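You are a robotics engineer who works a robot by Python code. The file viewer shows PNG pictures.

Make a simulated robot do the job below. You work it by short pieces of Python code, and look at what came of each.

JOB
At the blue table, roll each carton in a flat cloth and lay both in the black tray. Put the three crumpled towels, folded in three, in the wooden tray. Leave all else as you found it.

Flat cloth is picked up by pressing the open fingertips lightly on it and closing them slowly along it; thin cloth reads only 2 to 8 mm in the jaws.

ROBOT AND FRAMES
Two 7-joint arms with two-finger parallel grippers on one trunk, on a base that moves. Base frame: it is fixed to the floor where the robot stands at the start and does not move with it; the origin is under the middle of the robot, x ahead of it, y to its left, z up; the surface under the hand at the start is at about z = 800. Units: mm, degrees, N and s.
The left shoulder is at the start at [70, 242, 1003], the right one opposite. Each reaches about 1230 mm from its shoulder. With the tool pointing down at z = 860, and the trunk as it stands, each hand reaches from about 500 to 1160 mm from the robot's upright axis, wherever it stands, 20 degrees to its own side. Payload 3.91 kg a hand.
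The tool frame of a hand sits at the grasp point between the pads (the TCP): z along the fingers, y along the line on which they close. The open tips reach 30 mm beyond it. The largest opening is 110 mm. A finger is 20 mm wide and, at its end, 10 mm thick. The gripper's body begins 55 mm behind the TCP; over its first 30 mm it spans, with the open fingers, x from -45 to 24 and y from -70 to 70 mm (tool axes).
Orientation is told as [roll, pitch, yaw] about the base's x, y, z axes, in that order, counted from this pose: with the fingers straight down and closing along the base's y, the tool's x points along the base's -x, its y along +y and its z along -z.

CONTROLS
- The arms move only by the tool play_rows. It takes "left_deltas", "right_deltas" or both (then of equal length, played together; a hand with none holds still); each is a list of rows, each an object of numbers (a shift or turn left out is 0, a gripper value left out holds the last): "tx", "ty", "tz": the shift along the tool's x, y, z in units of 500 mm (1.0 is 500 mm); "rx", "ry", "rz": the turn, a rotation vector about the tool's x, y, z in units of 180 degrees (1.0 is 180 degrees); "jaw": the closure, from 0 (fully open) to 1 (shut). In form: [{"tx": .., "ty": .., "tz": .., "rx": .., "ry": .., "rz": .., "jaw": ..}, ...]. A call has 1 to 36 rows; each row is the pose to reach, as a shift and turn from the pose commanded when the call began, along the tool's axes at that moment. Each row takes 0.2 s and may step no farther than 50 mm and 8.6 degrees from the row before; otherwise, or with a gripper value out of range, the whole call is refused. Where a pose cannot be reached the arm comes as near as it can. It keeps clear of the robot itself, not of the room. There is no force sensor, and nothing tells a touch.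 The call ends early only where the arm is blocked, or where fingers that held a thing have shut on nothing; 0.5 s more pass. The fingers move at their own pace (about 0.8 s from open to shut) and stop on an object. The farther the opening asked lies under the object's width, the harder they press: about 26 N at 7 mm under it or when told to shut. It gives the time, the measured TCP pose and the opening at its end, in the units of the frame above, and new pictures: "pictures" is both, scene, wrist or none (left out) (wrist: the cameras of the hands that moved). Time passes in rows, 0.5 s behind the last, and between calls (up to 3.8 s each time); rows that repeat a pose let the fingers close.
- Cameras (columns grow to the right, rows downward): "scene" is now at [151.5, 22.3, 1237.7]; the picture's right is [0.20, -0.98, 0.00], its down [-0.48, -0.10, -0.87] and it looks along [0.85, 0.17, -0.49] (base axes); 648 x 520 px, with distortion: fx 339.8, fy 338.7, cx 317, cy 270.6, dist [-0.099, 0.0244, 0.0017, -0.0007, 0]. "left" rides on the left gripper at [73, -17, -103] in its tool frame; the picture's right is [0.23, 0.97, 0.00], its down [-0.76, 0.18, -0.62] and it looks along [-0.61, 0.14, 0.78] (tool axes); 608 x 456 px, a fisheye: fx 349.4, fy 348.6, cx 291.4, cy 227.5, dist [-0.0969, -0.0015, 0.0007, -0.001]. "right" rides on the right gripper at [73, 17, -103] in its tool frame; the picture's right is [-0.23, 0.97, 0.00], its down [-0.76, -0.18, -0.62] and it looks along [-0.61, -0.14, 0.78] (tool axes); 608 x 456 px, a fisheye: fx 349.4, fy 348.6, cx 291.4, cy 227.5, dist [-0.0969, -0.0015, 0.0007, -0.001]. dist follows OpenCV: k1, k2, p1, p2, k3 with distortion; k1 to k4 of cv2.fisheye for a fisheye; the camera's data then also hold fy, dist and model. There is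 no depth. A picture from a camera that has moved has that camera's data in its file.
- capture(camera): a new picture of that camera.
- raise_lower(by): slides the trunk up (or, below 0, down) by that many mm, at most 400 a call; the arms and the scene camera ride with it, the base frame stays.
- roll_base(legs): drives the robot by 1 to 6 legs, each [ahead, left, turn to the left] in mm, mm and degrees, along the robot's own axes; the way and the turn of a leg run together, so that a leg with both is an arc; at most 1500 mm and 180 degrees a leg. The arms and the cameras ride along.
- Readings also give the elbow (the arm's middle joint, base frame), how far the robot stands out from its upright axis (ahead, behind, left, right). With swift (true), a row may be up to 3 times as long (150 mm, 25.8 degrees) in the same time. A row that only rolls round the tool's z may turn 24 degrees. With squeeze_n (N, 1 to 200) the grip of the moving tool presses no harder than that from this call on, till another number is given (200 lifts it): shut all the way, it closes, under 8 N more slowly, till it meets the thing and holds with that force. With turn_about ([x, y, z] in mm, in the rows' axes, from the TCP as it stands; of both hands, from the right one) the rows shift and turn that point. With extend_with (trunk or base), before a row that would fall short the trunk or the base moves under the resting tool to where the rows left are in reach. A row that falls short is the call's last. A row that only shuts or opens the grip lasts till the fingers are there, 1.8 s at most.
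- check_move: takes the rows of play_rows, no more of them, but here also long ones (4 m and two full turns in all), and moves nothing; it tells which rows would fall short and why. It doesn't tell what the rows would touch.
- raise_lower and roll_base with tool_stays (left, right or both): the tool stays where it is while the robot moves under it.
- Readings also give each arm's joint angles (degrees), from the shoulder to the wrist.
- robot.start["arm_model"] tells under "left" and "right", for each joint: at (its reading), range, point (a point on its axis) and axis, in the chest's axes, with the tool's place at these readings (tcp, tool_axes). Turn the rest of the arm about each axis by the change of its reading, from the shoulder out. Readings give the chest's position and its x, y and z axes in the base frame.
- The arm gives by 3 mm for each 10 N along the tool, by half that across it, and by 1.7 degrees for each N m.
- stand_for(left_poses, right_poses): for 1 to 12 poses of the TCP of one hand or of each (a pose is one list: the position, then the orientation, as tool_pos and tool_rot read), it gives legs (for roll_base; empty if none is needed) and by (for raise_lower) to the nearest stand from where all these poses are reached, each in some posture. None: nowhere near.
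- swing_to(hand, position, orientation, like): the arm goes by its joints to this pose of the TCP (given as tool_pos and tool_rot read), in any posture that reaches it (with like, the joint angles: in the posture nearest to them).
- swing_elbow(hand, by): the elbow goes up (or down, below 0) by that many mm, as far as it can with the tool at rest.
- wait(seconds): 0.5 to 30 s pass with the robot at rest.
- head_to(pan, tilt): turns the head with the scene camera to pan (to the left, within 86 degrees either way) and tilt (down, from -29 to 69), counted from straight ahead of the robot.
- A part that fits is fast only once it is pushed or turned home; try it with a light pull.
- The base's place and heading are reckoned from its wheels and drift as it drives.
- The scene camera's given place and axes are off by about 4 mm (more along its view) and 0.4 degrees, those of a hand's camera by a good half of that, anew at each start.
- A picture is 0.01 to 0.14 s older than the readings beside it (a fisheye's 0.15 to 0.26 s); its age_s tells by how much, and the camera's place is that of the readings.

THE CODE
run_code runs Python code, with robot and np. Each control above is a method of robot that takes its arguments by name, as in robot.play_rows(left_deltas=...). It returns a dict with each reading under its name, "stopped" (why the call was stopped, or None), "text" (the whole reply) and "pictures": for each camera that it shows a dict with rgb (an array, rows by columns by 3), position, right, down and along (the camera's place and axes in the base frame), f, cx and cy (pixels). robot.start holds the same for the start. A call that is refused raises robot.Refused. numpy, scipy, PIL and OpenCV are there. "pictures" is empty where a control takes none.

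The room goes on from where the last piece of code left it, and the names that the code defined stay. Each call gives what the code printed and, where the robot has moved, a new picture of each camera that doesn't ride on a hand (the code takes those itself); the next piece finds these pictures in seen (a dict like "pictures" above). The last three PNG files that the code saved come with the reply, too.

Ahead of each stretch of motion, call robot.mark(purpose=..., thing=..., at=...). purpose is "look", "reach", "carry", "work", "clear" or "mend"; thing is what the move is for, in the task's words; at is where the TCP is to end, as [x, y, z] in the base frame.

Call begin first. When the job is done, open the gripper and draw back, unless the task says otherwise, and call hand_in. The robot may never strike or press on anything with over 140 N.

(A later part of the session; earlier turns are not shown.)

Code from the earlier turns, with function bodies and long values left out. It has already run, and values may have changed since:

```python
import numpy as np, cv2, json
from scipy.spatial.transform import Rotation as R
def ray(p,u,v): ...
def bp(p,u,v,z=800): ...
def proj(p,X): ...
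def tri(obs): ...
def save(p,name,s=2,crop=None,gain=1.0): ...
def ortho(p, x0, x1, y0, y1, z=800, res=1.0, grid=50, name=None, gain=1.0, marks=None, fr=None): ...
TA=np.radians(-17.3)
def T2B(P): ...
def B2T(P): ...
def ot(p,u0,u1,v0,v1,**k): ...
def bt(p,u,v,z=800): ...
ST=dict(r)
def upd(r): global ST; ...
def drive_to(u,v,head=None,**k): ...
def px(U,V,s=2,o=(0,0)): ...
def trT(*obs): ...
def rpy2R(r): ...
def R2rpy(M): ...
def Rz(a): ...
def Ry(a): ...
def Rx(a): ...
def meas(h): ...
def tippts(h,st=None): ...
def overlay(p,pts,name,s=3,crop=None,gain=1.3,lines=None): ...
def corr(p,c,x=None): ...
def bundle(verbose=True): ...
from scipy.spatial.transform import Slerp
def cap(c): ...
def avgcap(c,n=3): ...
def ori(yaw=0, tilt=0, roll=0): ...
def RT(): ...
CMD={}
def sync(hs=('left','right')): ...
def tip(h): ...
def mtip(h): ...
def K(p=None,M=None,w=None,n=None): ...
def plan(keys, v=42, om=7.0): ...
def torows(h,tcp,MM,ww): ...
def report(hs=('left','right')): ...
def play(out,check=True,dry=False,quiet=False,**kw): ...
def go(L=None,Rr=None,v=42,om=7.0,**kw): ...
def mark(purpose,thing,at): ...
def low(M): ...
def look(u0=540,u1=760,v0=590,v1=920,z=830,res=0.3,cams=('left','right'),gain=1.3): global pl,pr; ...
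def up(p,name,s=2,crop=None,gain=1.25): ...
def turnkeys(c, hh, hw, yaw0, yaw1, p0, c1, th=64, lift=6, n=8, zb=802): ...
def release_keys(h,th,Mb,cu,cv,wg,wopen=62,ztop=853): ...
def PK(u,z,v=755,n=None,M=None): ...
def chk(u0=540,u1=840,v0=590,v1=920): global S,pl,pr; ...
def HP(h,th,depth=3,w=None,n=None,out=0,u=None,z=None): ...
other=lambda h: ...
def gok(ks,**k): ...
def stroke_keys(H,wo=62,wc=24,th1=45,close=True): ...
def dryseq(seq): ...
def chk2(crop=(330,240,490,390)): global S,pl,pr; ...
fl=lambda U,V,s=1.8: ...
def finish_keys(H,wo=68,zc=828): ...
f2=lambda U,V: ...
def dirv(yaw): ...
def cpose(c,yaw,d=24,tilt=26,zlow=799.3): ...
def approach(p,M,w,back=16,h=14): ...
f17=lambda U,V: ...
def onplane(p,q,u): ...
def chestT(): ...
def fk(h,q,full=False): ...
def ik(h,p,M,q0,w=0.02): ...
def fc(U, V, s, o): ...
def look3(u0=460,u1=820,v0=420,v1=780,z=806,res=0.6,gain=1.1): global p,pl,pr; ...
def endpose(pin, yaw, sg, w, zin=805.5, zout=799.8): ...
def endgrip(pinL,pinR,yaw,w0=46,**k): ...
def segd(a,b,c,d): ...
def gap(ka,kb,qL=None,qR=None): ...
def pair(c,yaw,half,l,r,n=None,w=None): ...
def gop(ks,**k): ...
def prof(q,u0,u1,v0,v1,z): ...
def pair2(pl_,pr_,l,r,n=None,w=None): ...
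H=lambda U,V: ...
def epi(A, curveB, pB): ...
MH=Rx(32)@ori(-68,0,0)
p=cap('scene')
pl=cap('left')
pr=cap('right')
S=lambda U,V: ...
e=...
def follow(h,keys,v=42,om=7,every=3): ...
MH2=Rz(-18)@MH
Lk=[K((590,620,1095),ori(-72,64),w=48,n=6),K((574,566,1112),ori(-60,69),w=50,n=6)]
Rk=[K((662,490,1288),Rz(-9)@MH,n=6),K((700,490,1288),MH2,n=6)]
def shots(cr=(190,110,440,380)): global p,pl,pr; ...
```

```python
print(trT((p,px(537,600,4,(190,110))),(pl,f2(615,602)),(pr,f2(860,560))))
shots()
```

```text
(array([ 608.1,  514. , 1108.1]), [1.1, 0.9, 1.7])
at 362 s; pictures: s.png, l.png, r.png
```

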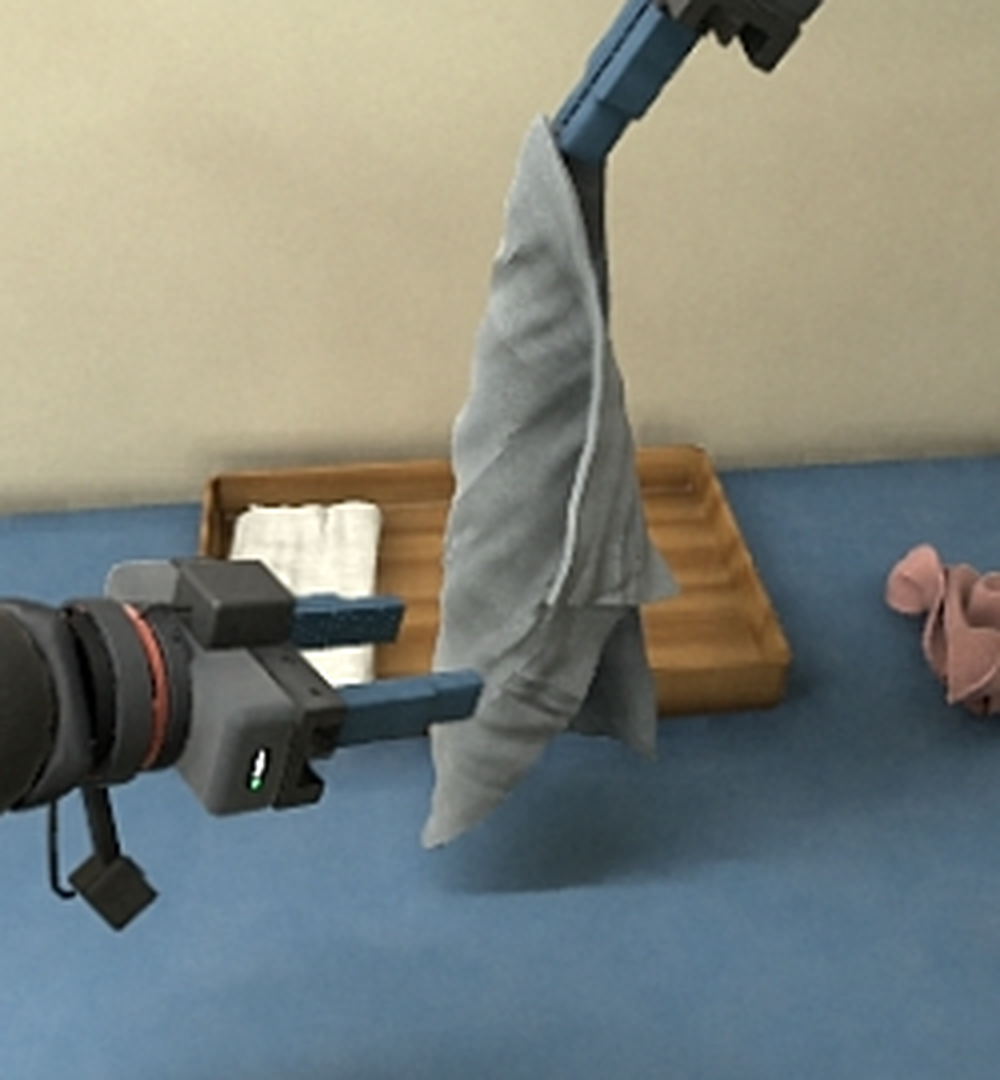

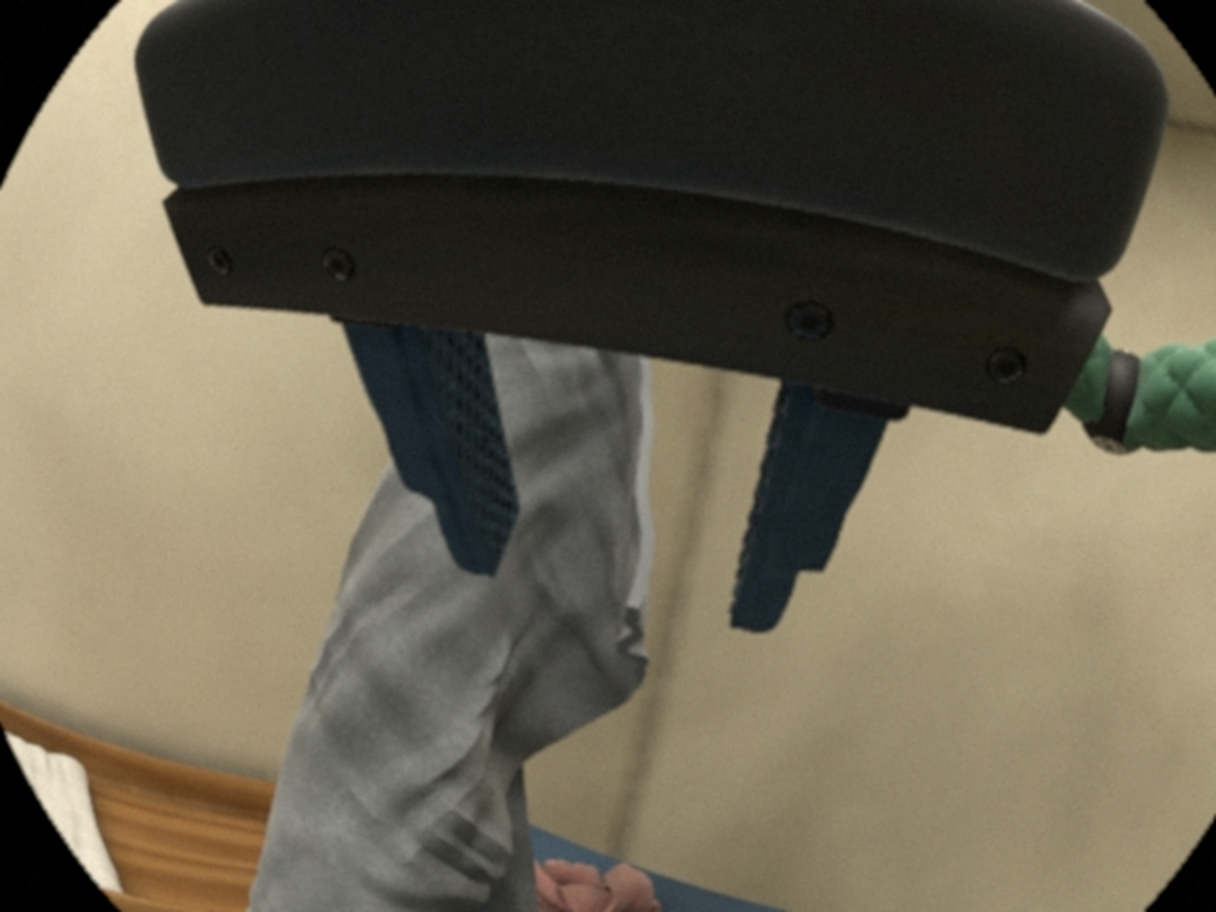

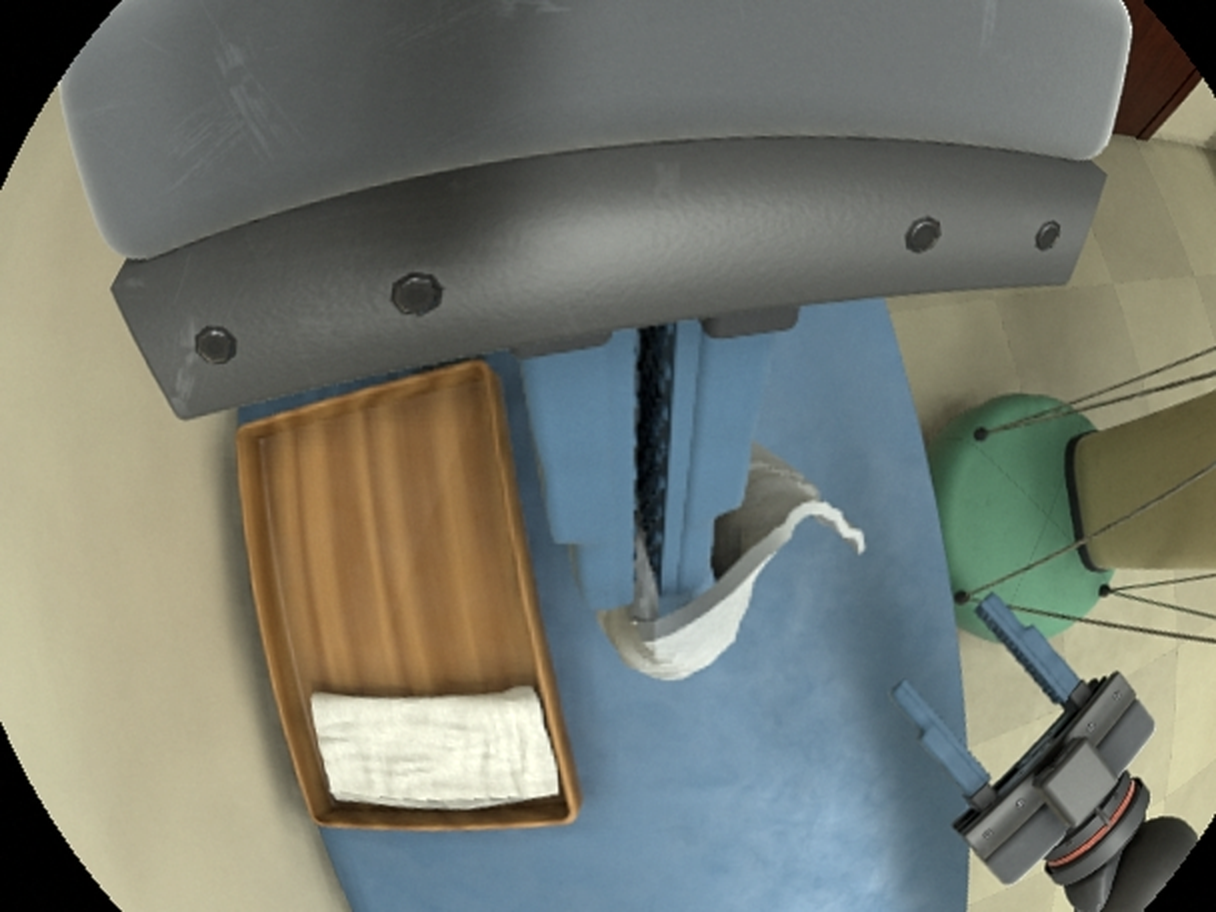

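```python
go([K((619,487,1115),ori(-61,76),w=44,n=5),K(n=1),K(w=0,n=5),K(n=1)],squeeze_n=200)
shots()
```

```text
rows 12 clock 366.6
left tip [ 618.1  486.6 1114. ] err [-0.9 -0.4 -1. ] rot err 0.3 w 2.9 q [ 60  40 -71 131  29 -36  42] elbow [ 423. 1157. 1070.]
at 367 s; pictures: scene, s.png, l.png, r.png
```

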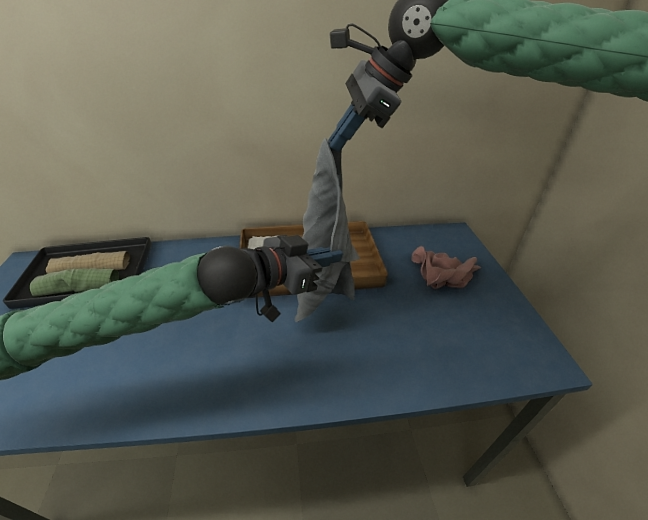

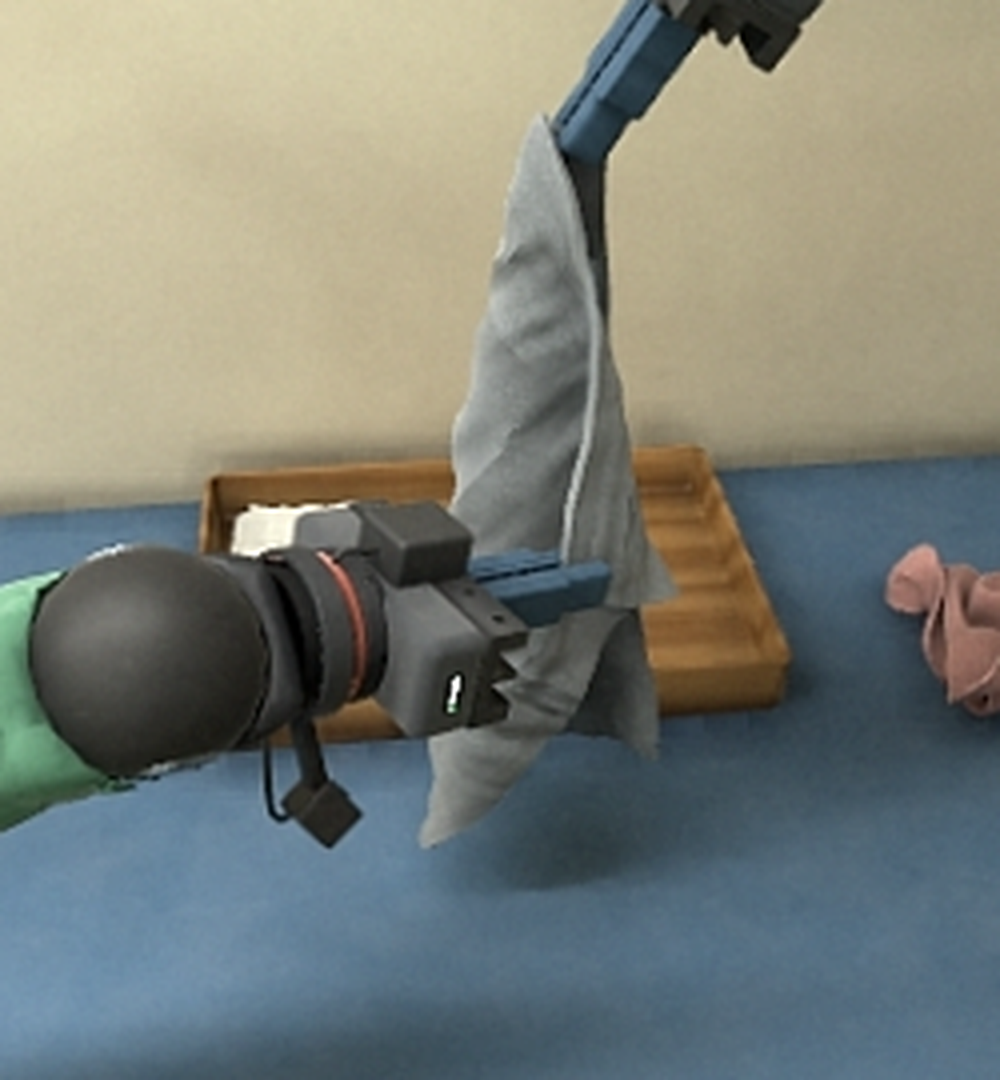

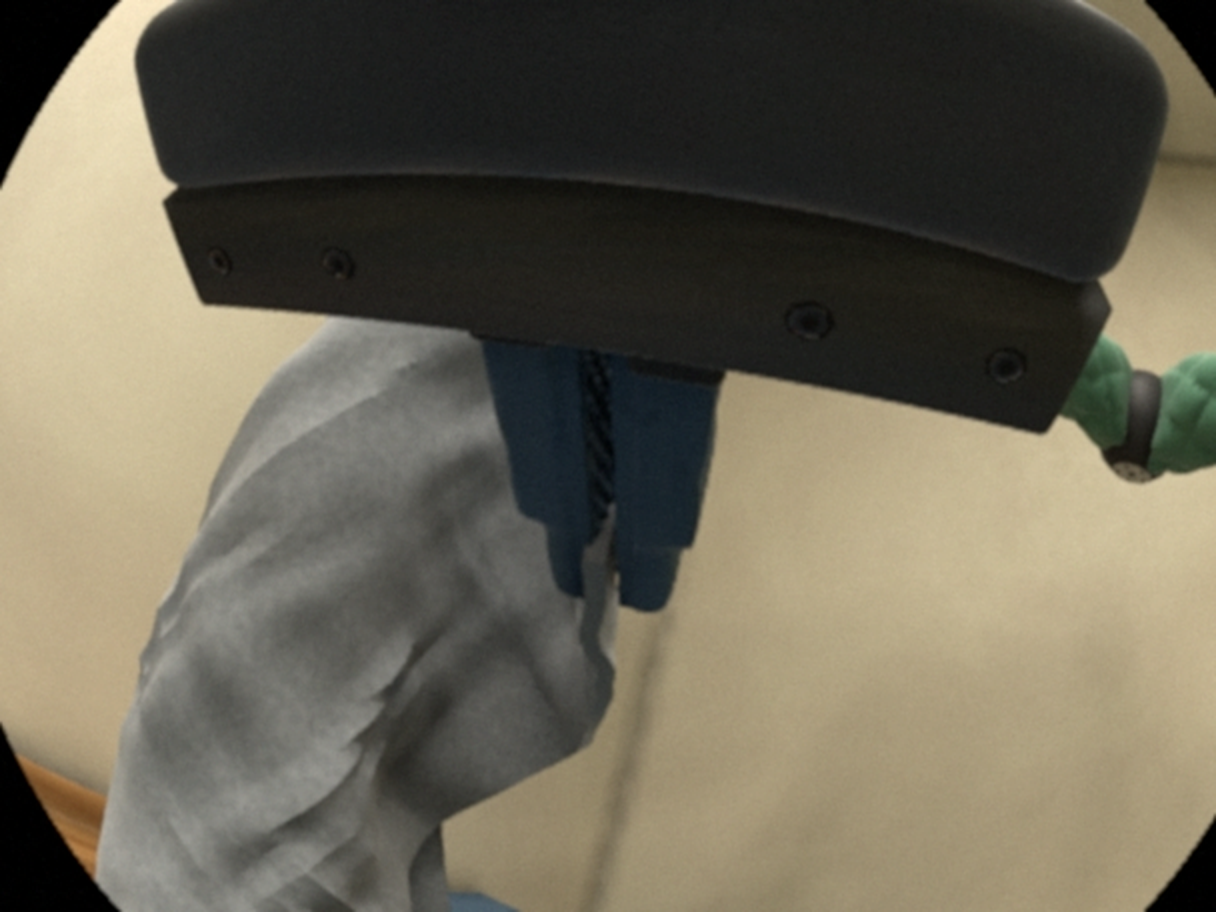

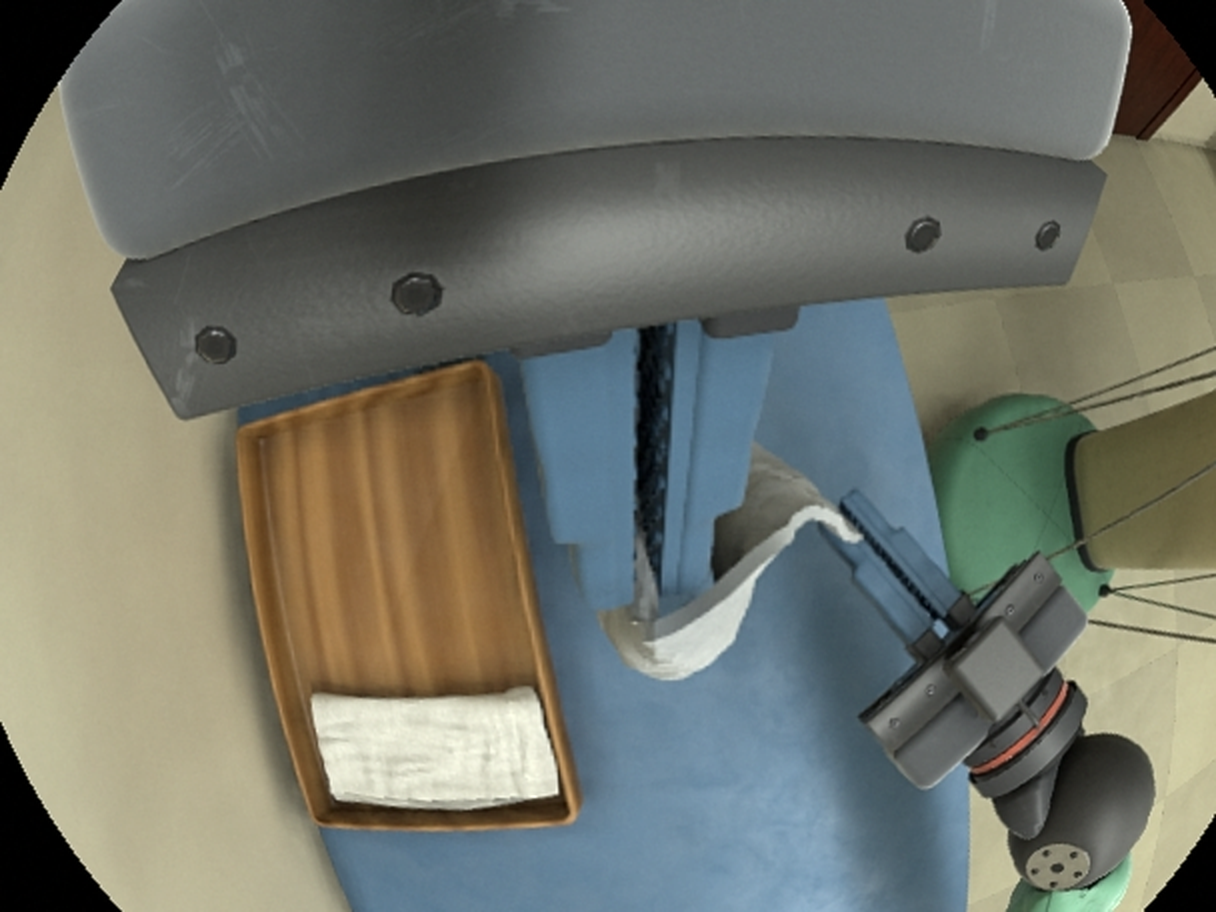

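```python
def arc(pR1,sep,ML1,MR1,n=4,rows=5):
    pL0,pR0=tip('left'),tip('right'); d0=pL0-pR0; s0=np.linalg.norm(d0); d0/=s0; d1=np.array([0,1,0.])
    ax=np.cross(d0,d1); an=np.arctan2(np.linalg.norm(ax),d0@d1); ax/=np.linalg.norm(ax)
    sl=Slerp([0,1],R.from_matrix([CMD['left'][1],ML1])); sr=Slerp([0,1],R.from_matrix([CMD['right'][1],MR1]))
    Lk=[];Rk=[]
    for t in np.arange(1,n+1)/n:
        d=R.from_rotvec(ax*an*t).apply(d0)*(s0+(sep-s0)*t-8*np.sin(np.pi*t)); pr_=pR0+(np.array(pR1)-pR0)*t
        Lk.append(K(pr_+d,sl(t).as_matrix(),n=rows)); Rk.append(K(pr_,sr(t).as_matrix(),n=rows))
    return Lk,Rk
mark('work','grey towel',(760,600,1225))
MLh=ori(-90,16); MRh=Rx(34)@ori(-76)
Lk,Rk=arc((760,500,1228),198,MLh,MRh,rows=4)
follow('left',Lk); go(Lk,Rk,dry=True)
go(Lk,Rk)
shots(cr=(170,110,420,380))
```

```text
0 [ 65  44 -75 130  38 -33  37] 0.0 [ 425. 1178. 1115.]
3 [ 78  49 -84 127  64 -32  17] 0.0 [ 417. 1217. 1210.]
6 [ 85  51 -85 122  87 -42  -4] 0.0 [ 410. 1229. 1254.]
9 [ 90  50 -85 116  99 -57 -17] 0.0 [ 418. 1223. 1286.]
12 [ 95  47 -85 108 105 -71 -25] 0.0 [ 440. 1199. 1321.]
15 [100  41 -87  98 108 -85 -32] 0.0 [ 469. 1158. 1361.]
CHECK: 16 every row is in reach
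rows 16 clock 370.9
left tip [ 759.2  696.9 1227.4] err [-0.8 -1.1 -0.6] rot err 0.2 w 2.9 q [105  42 -92 100 110 -81 -31] elbow [ 457. 1165. 1391.]
right tip [ 760.1  500.6 1228. ] err [0.1 0.6 0. ] rot err 0.5 w 3.8 q [107  46 -98 101 122 -64 127] elbow [ 431.  -10. 1395.]
at 371 s; pictures: scene, s.png, l.png, r.png
```

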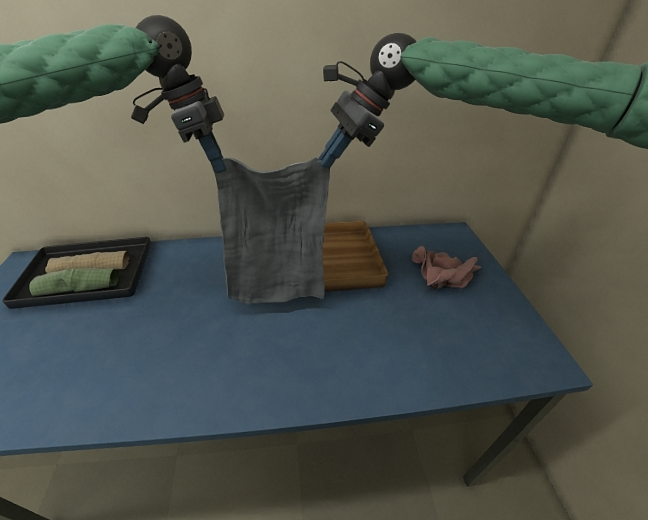

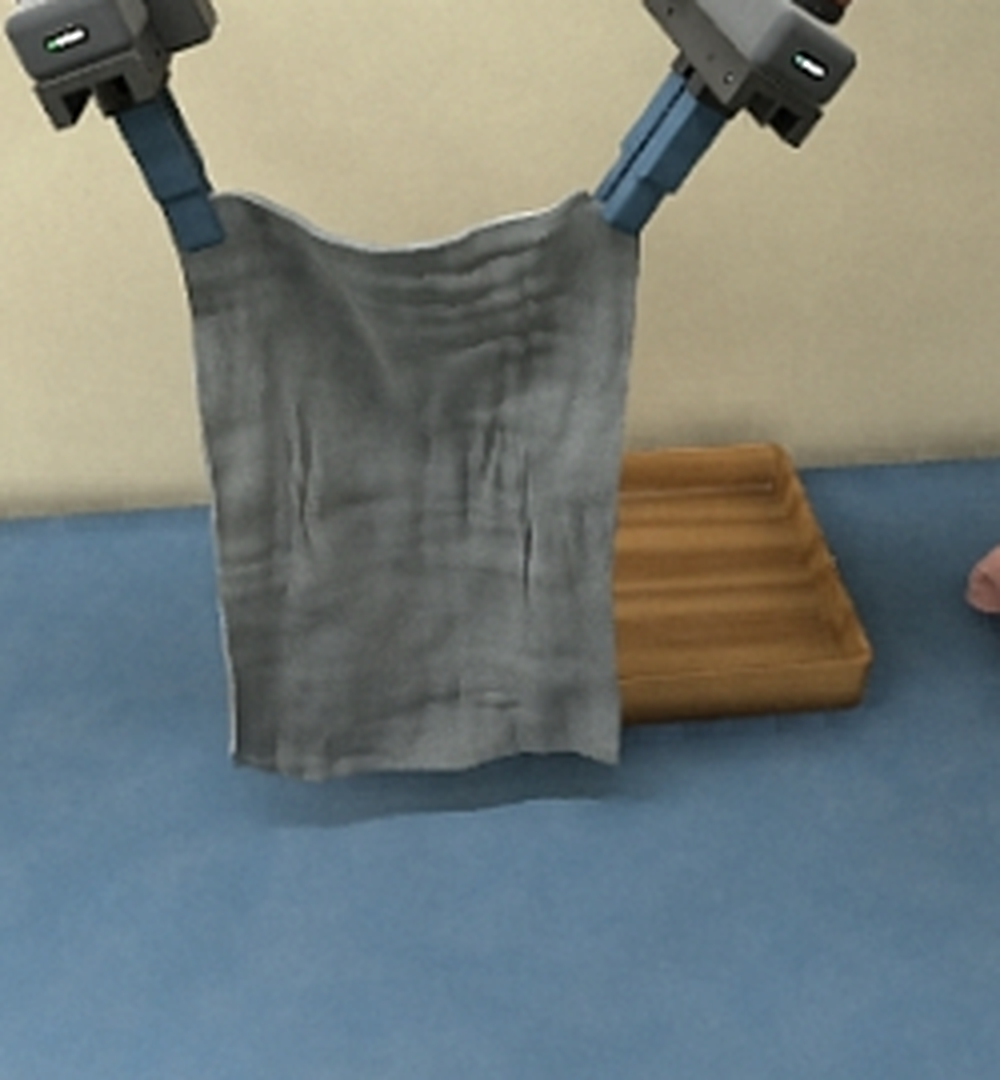

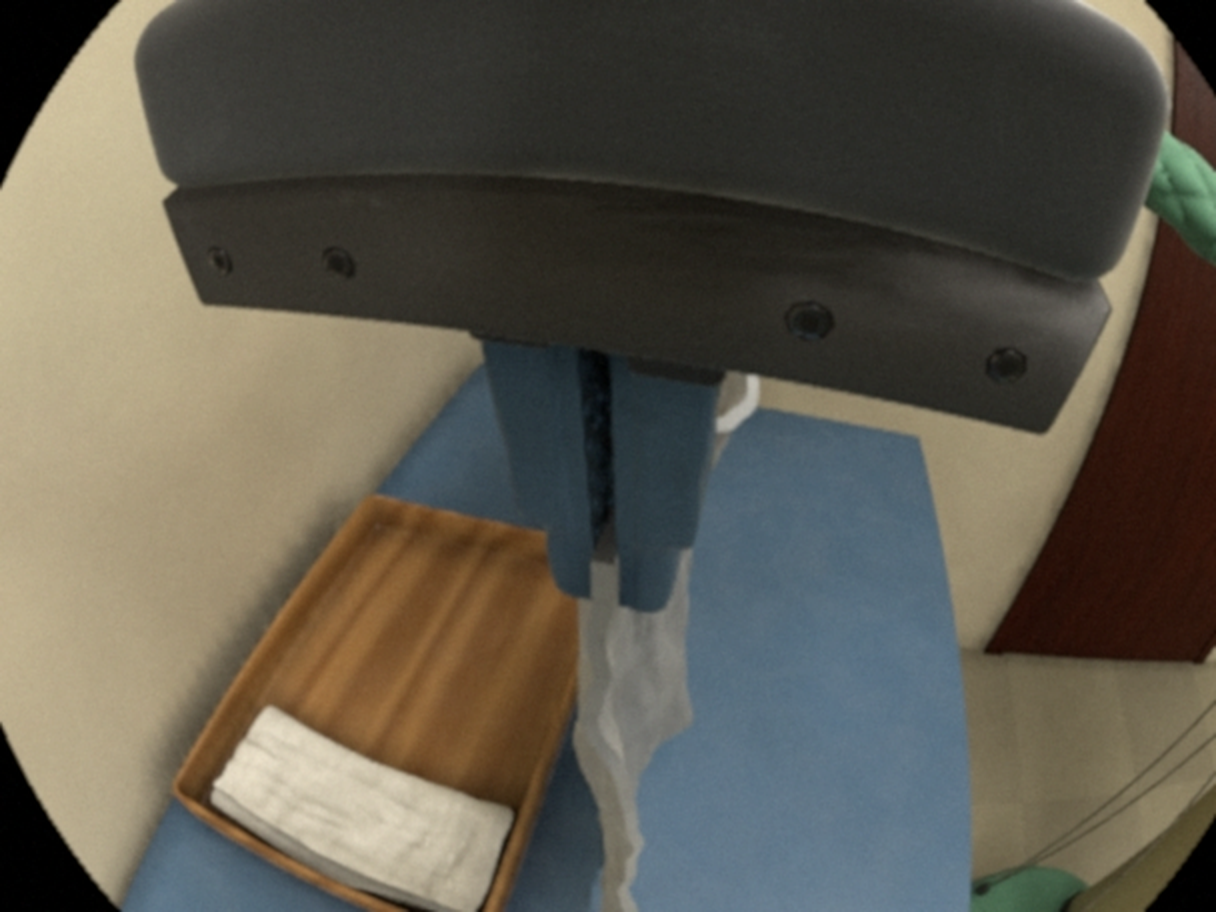

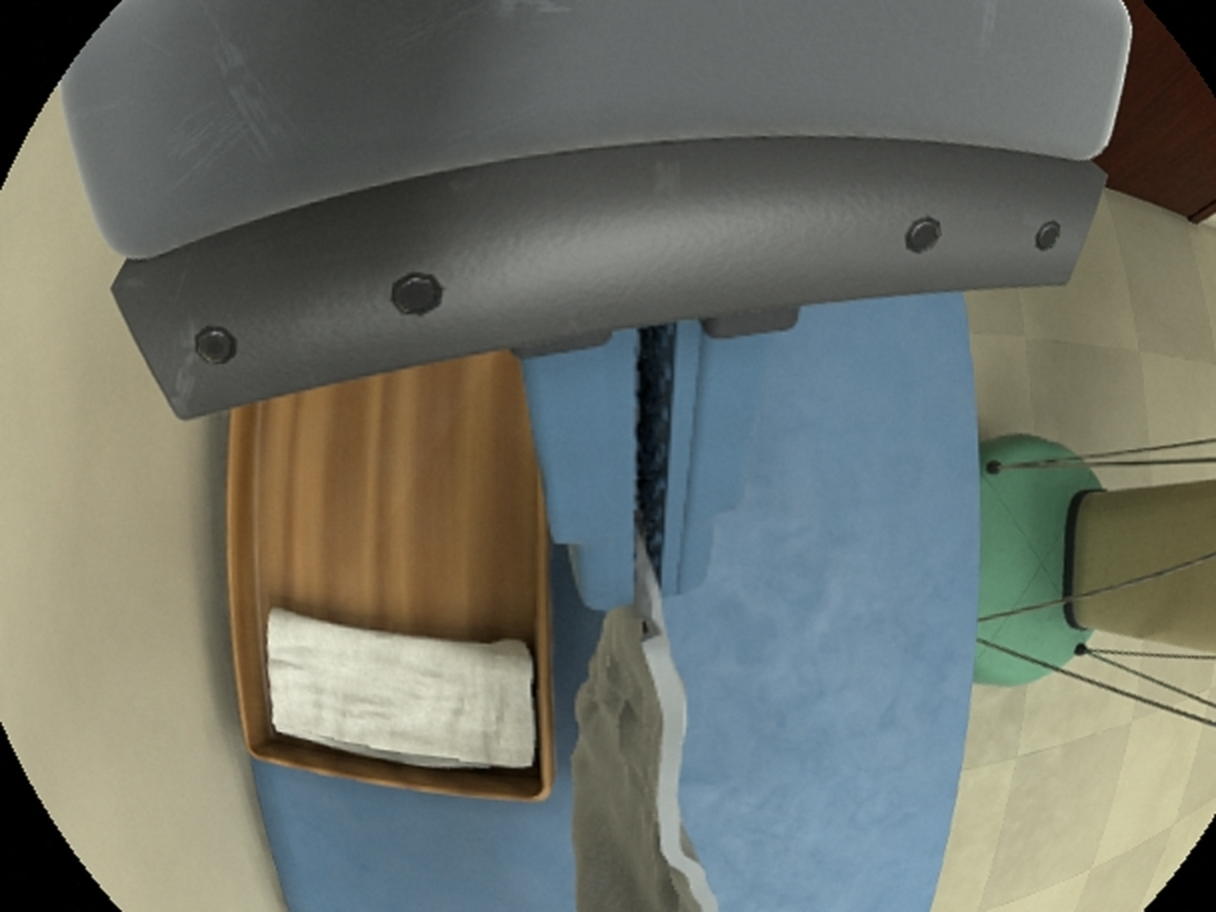

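```python
S=lambda U,V:px(U,V,4,(170,110))
for nm,q in dict(TL=(180,225),TR=(638,200),BL=(233,765),BR=(617,763),ML=(212,500),MR=(617,500),BM=(420,770)).items(): print(nm,onplane(p,S(*q),760))
e=[f2(*q) for q in [(650,630),(672,700),(668,800),(672,850),(700,880),(712,910)]]
for q in [(585,195),(540,210),(490,222),(440,240)]: print(epi((p,S(*q)),e,pr))
d=Rz(-np.degrees(TA))@ray(p,*S(385,250)); oT=B2T(p['position']); print(oT+d*(1238-oT[2])/d[2])
```

```text
TL [ 760.  709. 1234.]
TR [ 760.  488. 1236.]
BL [760. 742. 869.]
BR [760. 492. 845.]
ML [ 760.  720. 1075.]
MR [ 760.  495. 1058.]
BM [760. 623. 852.]
(array([ 756.,  514., 1241.]), [0.1, 0.1])
(array([ 752.,  536., 1236.]), [0.1, 0.1])
(array([ 751.,  561., 1231.]), [0.1, 0.1])
(array([ 741.,  585., 1228.]), [0.0, 0.0])
[ 709.59296874  609.92206168 1238.        ]
at 371 s; pictures: none, as the robot has not moved
```

```python
def both(pts,vc,half,ML,MR):
    return [K((u,vc+half,z),Ry(a)@ML,n=n) for u,z,a,n in pts],[K((u,vc-half,z),Ry(a)@MR,n=n) for u,z,a,n in pts]
mark('work','grey towel',(488,600,985))
Lk,Rk=both([(778,1196,0,5),(760,1168,0,3),(700,1130,0,3),(600,1062,0,4),(520,1005,0,4),(486,985,0,3)],600,110,MLh,MRh)
go(Lk,Rk,dry=True); go(Lk,Rk)
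look3(u0=460,u1=860,z=803,gain=1.5)
```

```text
CHECK: 22 every row is in reach
rows 22 clock 376.3
left tip [485.8 709.6 983.5] err [-0.2 -0.4 -1.5] rot err 0.3 w 2.9 q [  92   55 -104  138   83  -65   -7] elbow [ 384. 1256. 1282.]
right tip [486.1 489.7 985.3] err [ 0.1 -0.3  0.3] rot err 0.2 w 3.8 q [  97   59 -113  137   88  -43  150] elbow [ 347.  -98. 1302.]
at 377 s; pictures: scene, lr.png, top.png, hands.png
```

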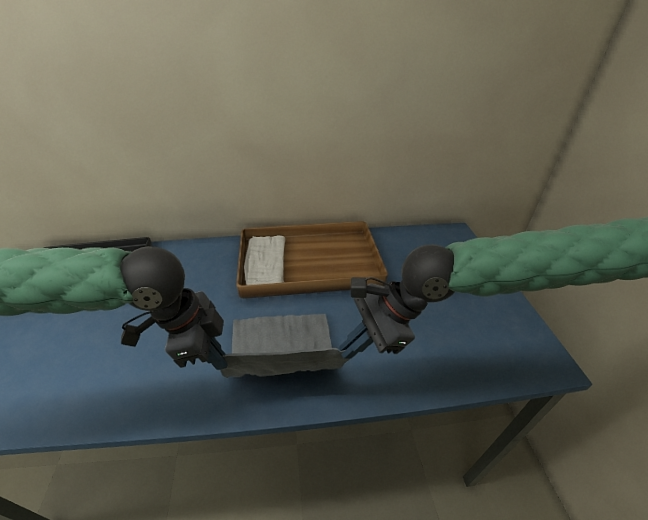

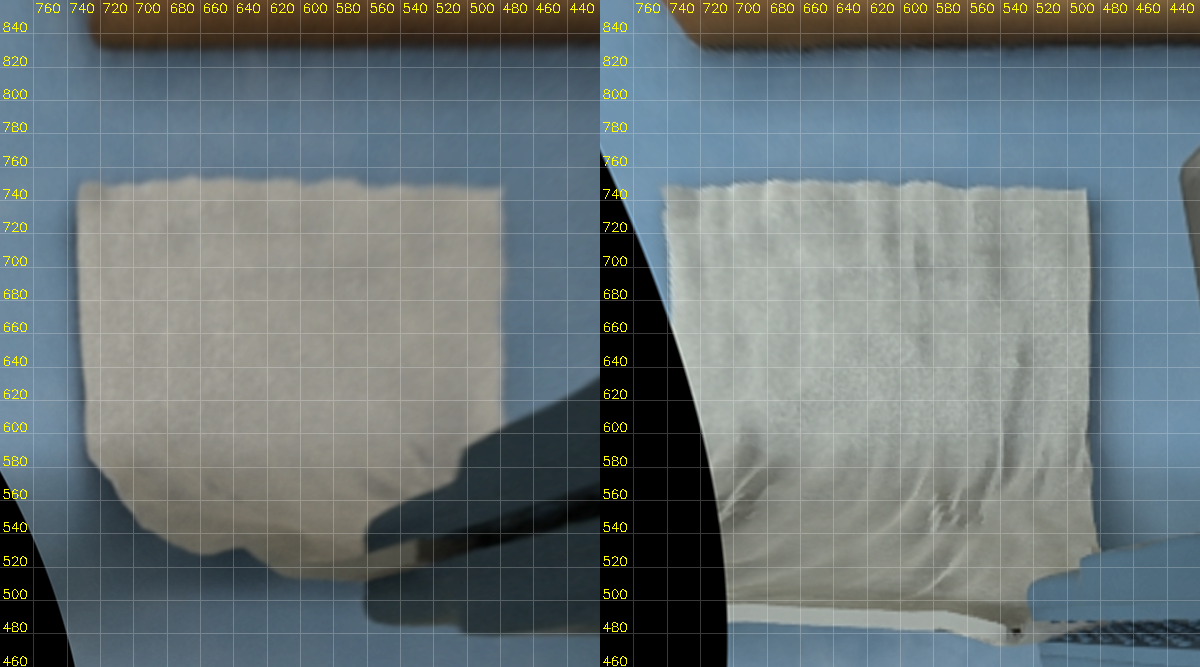

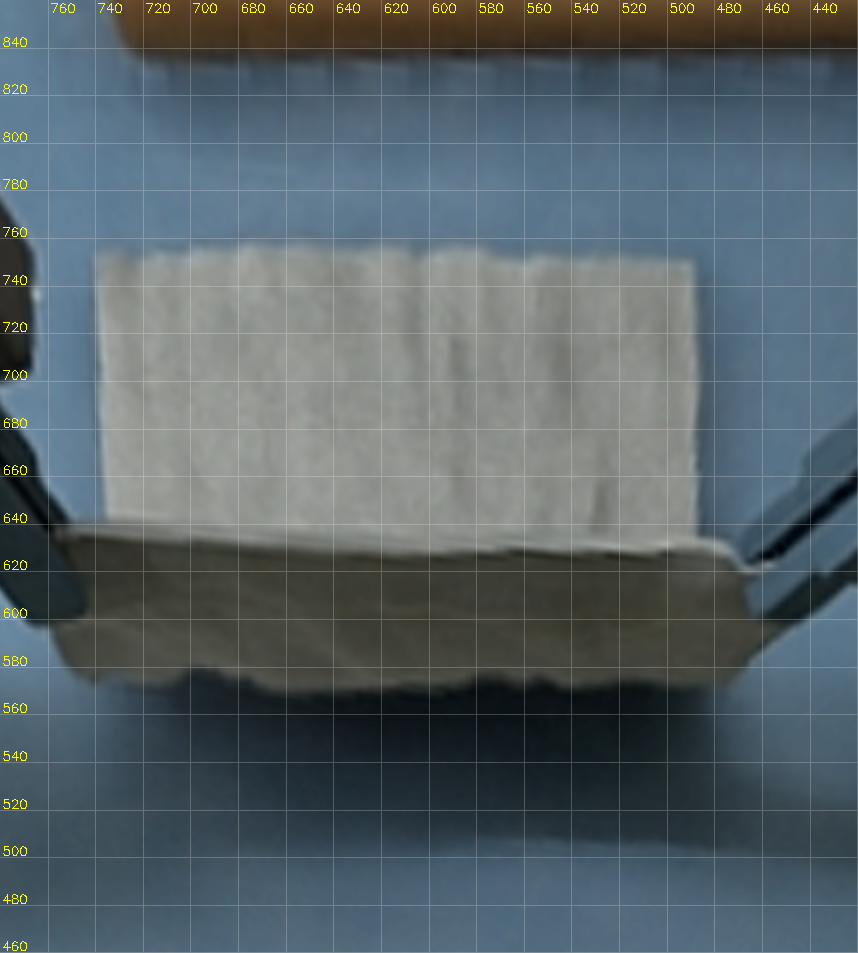

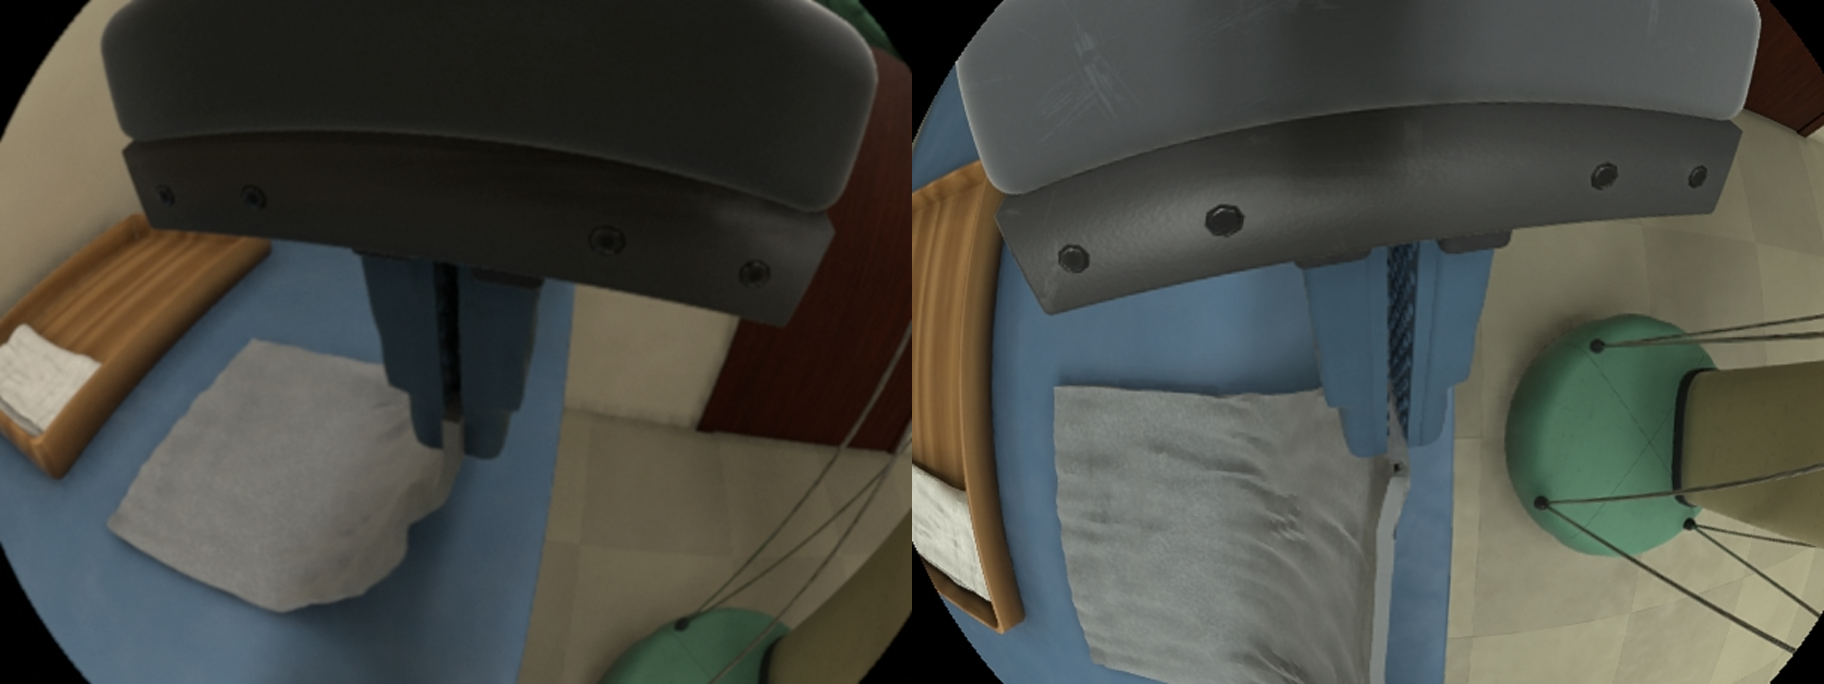

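```python
mark('work','grey towel',(590,609,832))
Lk,Rk=both([(482,920,5,4),(524,880,20,4),(589,832,35,5)],608,110,MLh,MRh)
go(Lk,Rk,dry=True); go(Lk,Rk)
look3(u0=440,u1=800,z=806,gain=1.5)
```

```text
CHECK: 13 every row is in reach
rows 13 clock 380.7
left tip [590.1 718.3 830.6] err [ 1.1  0.3 -1.4] rot err 0.6 w 2.9 q [  79   43 -105  102  116  -75  -35] elbow [ 454. 1175. 1192.]
right tip [590.5 497.  831.5] err [ 1.5 -1.  -0.5] rot err 0.3 w 3.9 q [  80   45 -109  103  128  -59  123] elbow [ 439.   -9. 1197.]
at 381 s; pictures: scene, lr.png, top.png, hands.png
```

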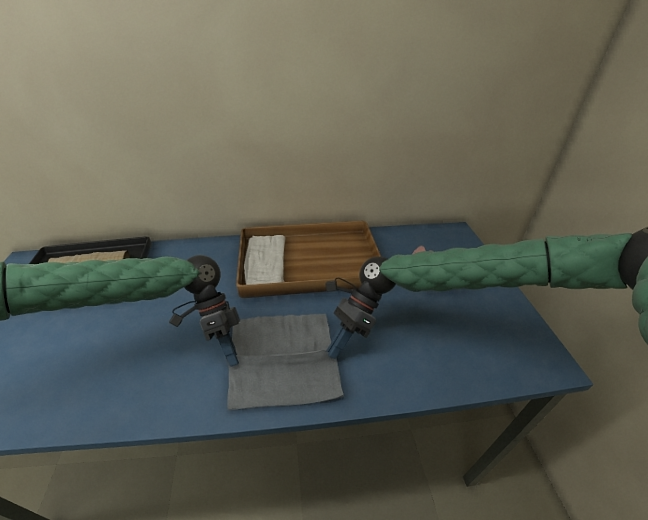

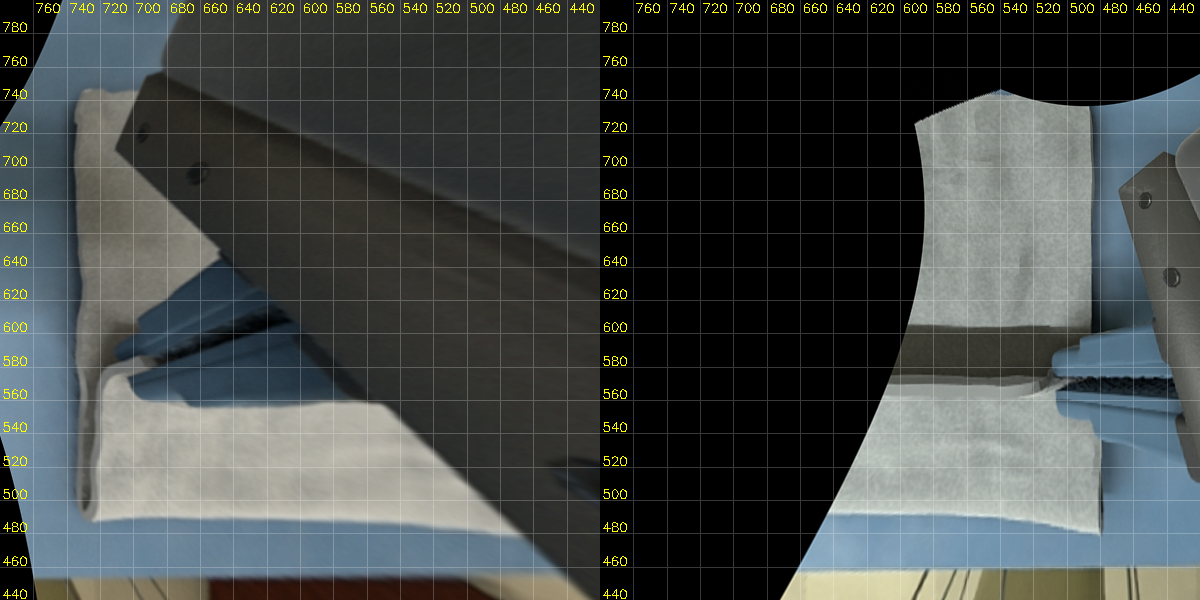

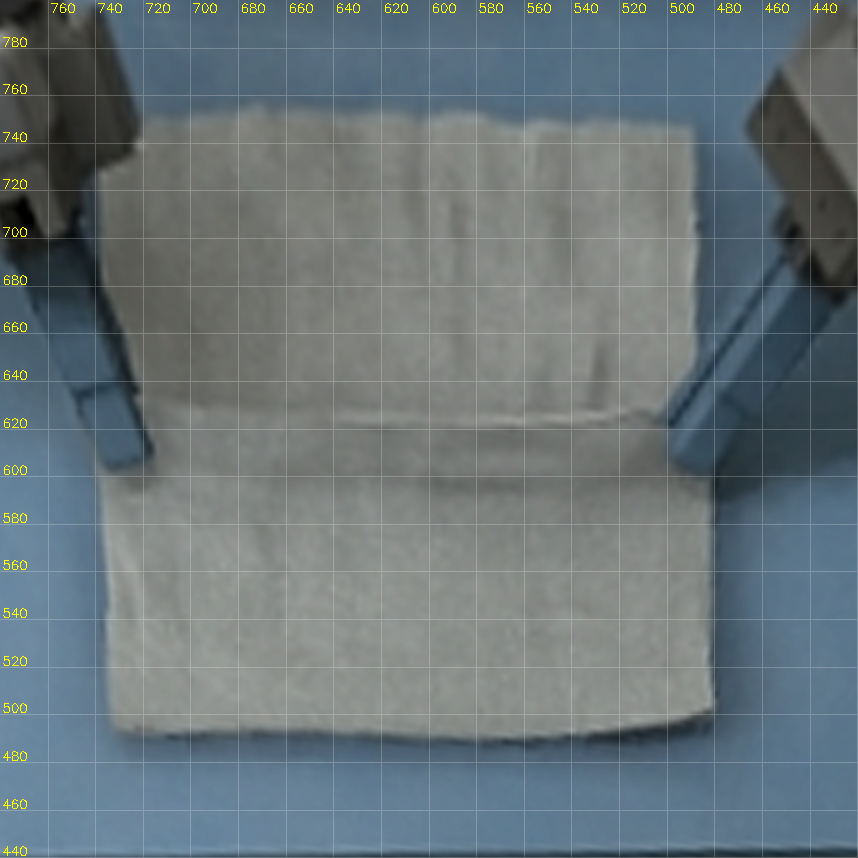

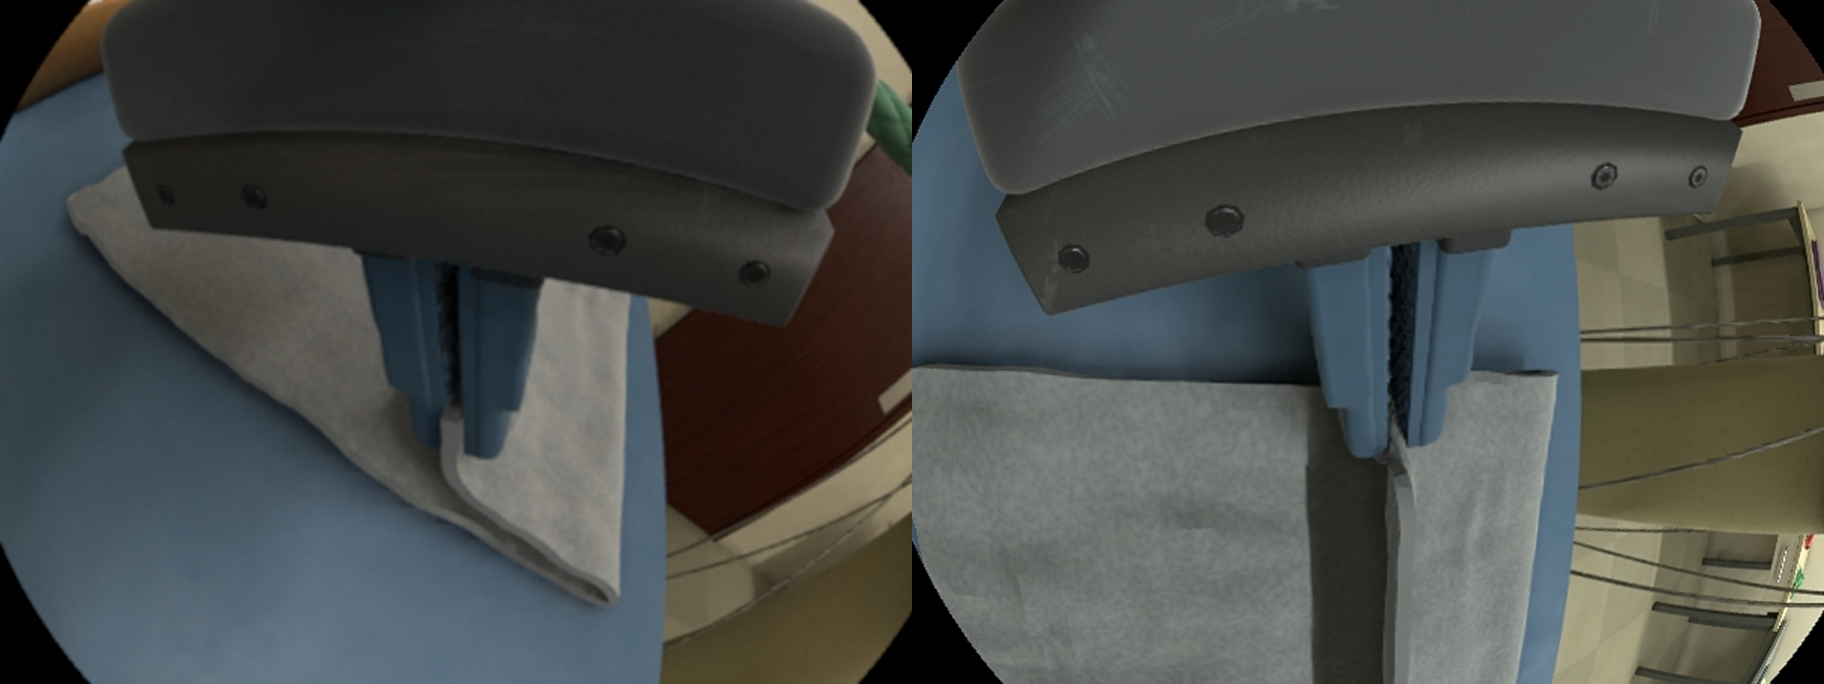

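```python
pL,ML=cpose((749,736),-128,d=24,tilt=26); pR,MR=cpose((746,488),128,d=24,tilt=26); MR=ori(128-180,-26)
mark('clear','grey towel',(620,609,835))
Lk=[K((591,719,826),w=8,n=2),K((604,721,826),w=26,n=3),K((640,724,850),w=34,n=3)]
Rk=[K((591,498,826),w=8,n=2),K((604,495,826),w=26,n=3),K((640,492,850),w=34,n=3)]
go(Lk,Rk,quiet=True)
mark('reach','grey towel',(732,612,818))
Lk=[K(pL+[0,0,18],ML,w=40,n=7)]; Rk=[K(pR+[0,0,18],MR,w=40,n=7)]
go(Lk,Rk,om=8)
look3(u0=440,u1=800,z=804,gain=1.5)
```

```text
rows 7 clock 385.3
left tip [735.3 717.1 821.7] err [ 1. -0. -0.] rot err 0.4 w 39.9 q [ 77  40 -98  91 105 -69 -84] elbow [ 468. 1152. 1174.]
right tip [732.7 507.2 821. ] err [ 1.5  0.2 -0.7] rot err 0.4 w 39.8 q [  84   36 -108   91  111  -62   97] elbow [ 498.   64. 1217.]
at 385 s; pictures: scene, lr.png, top.png, hands.png
```

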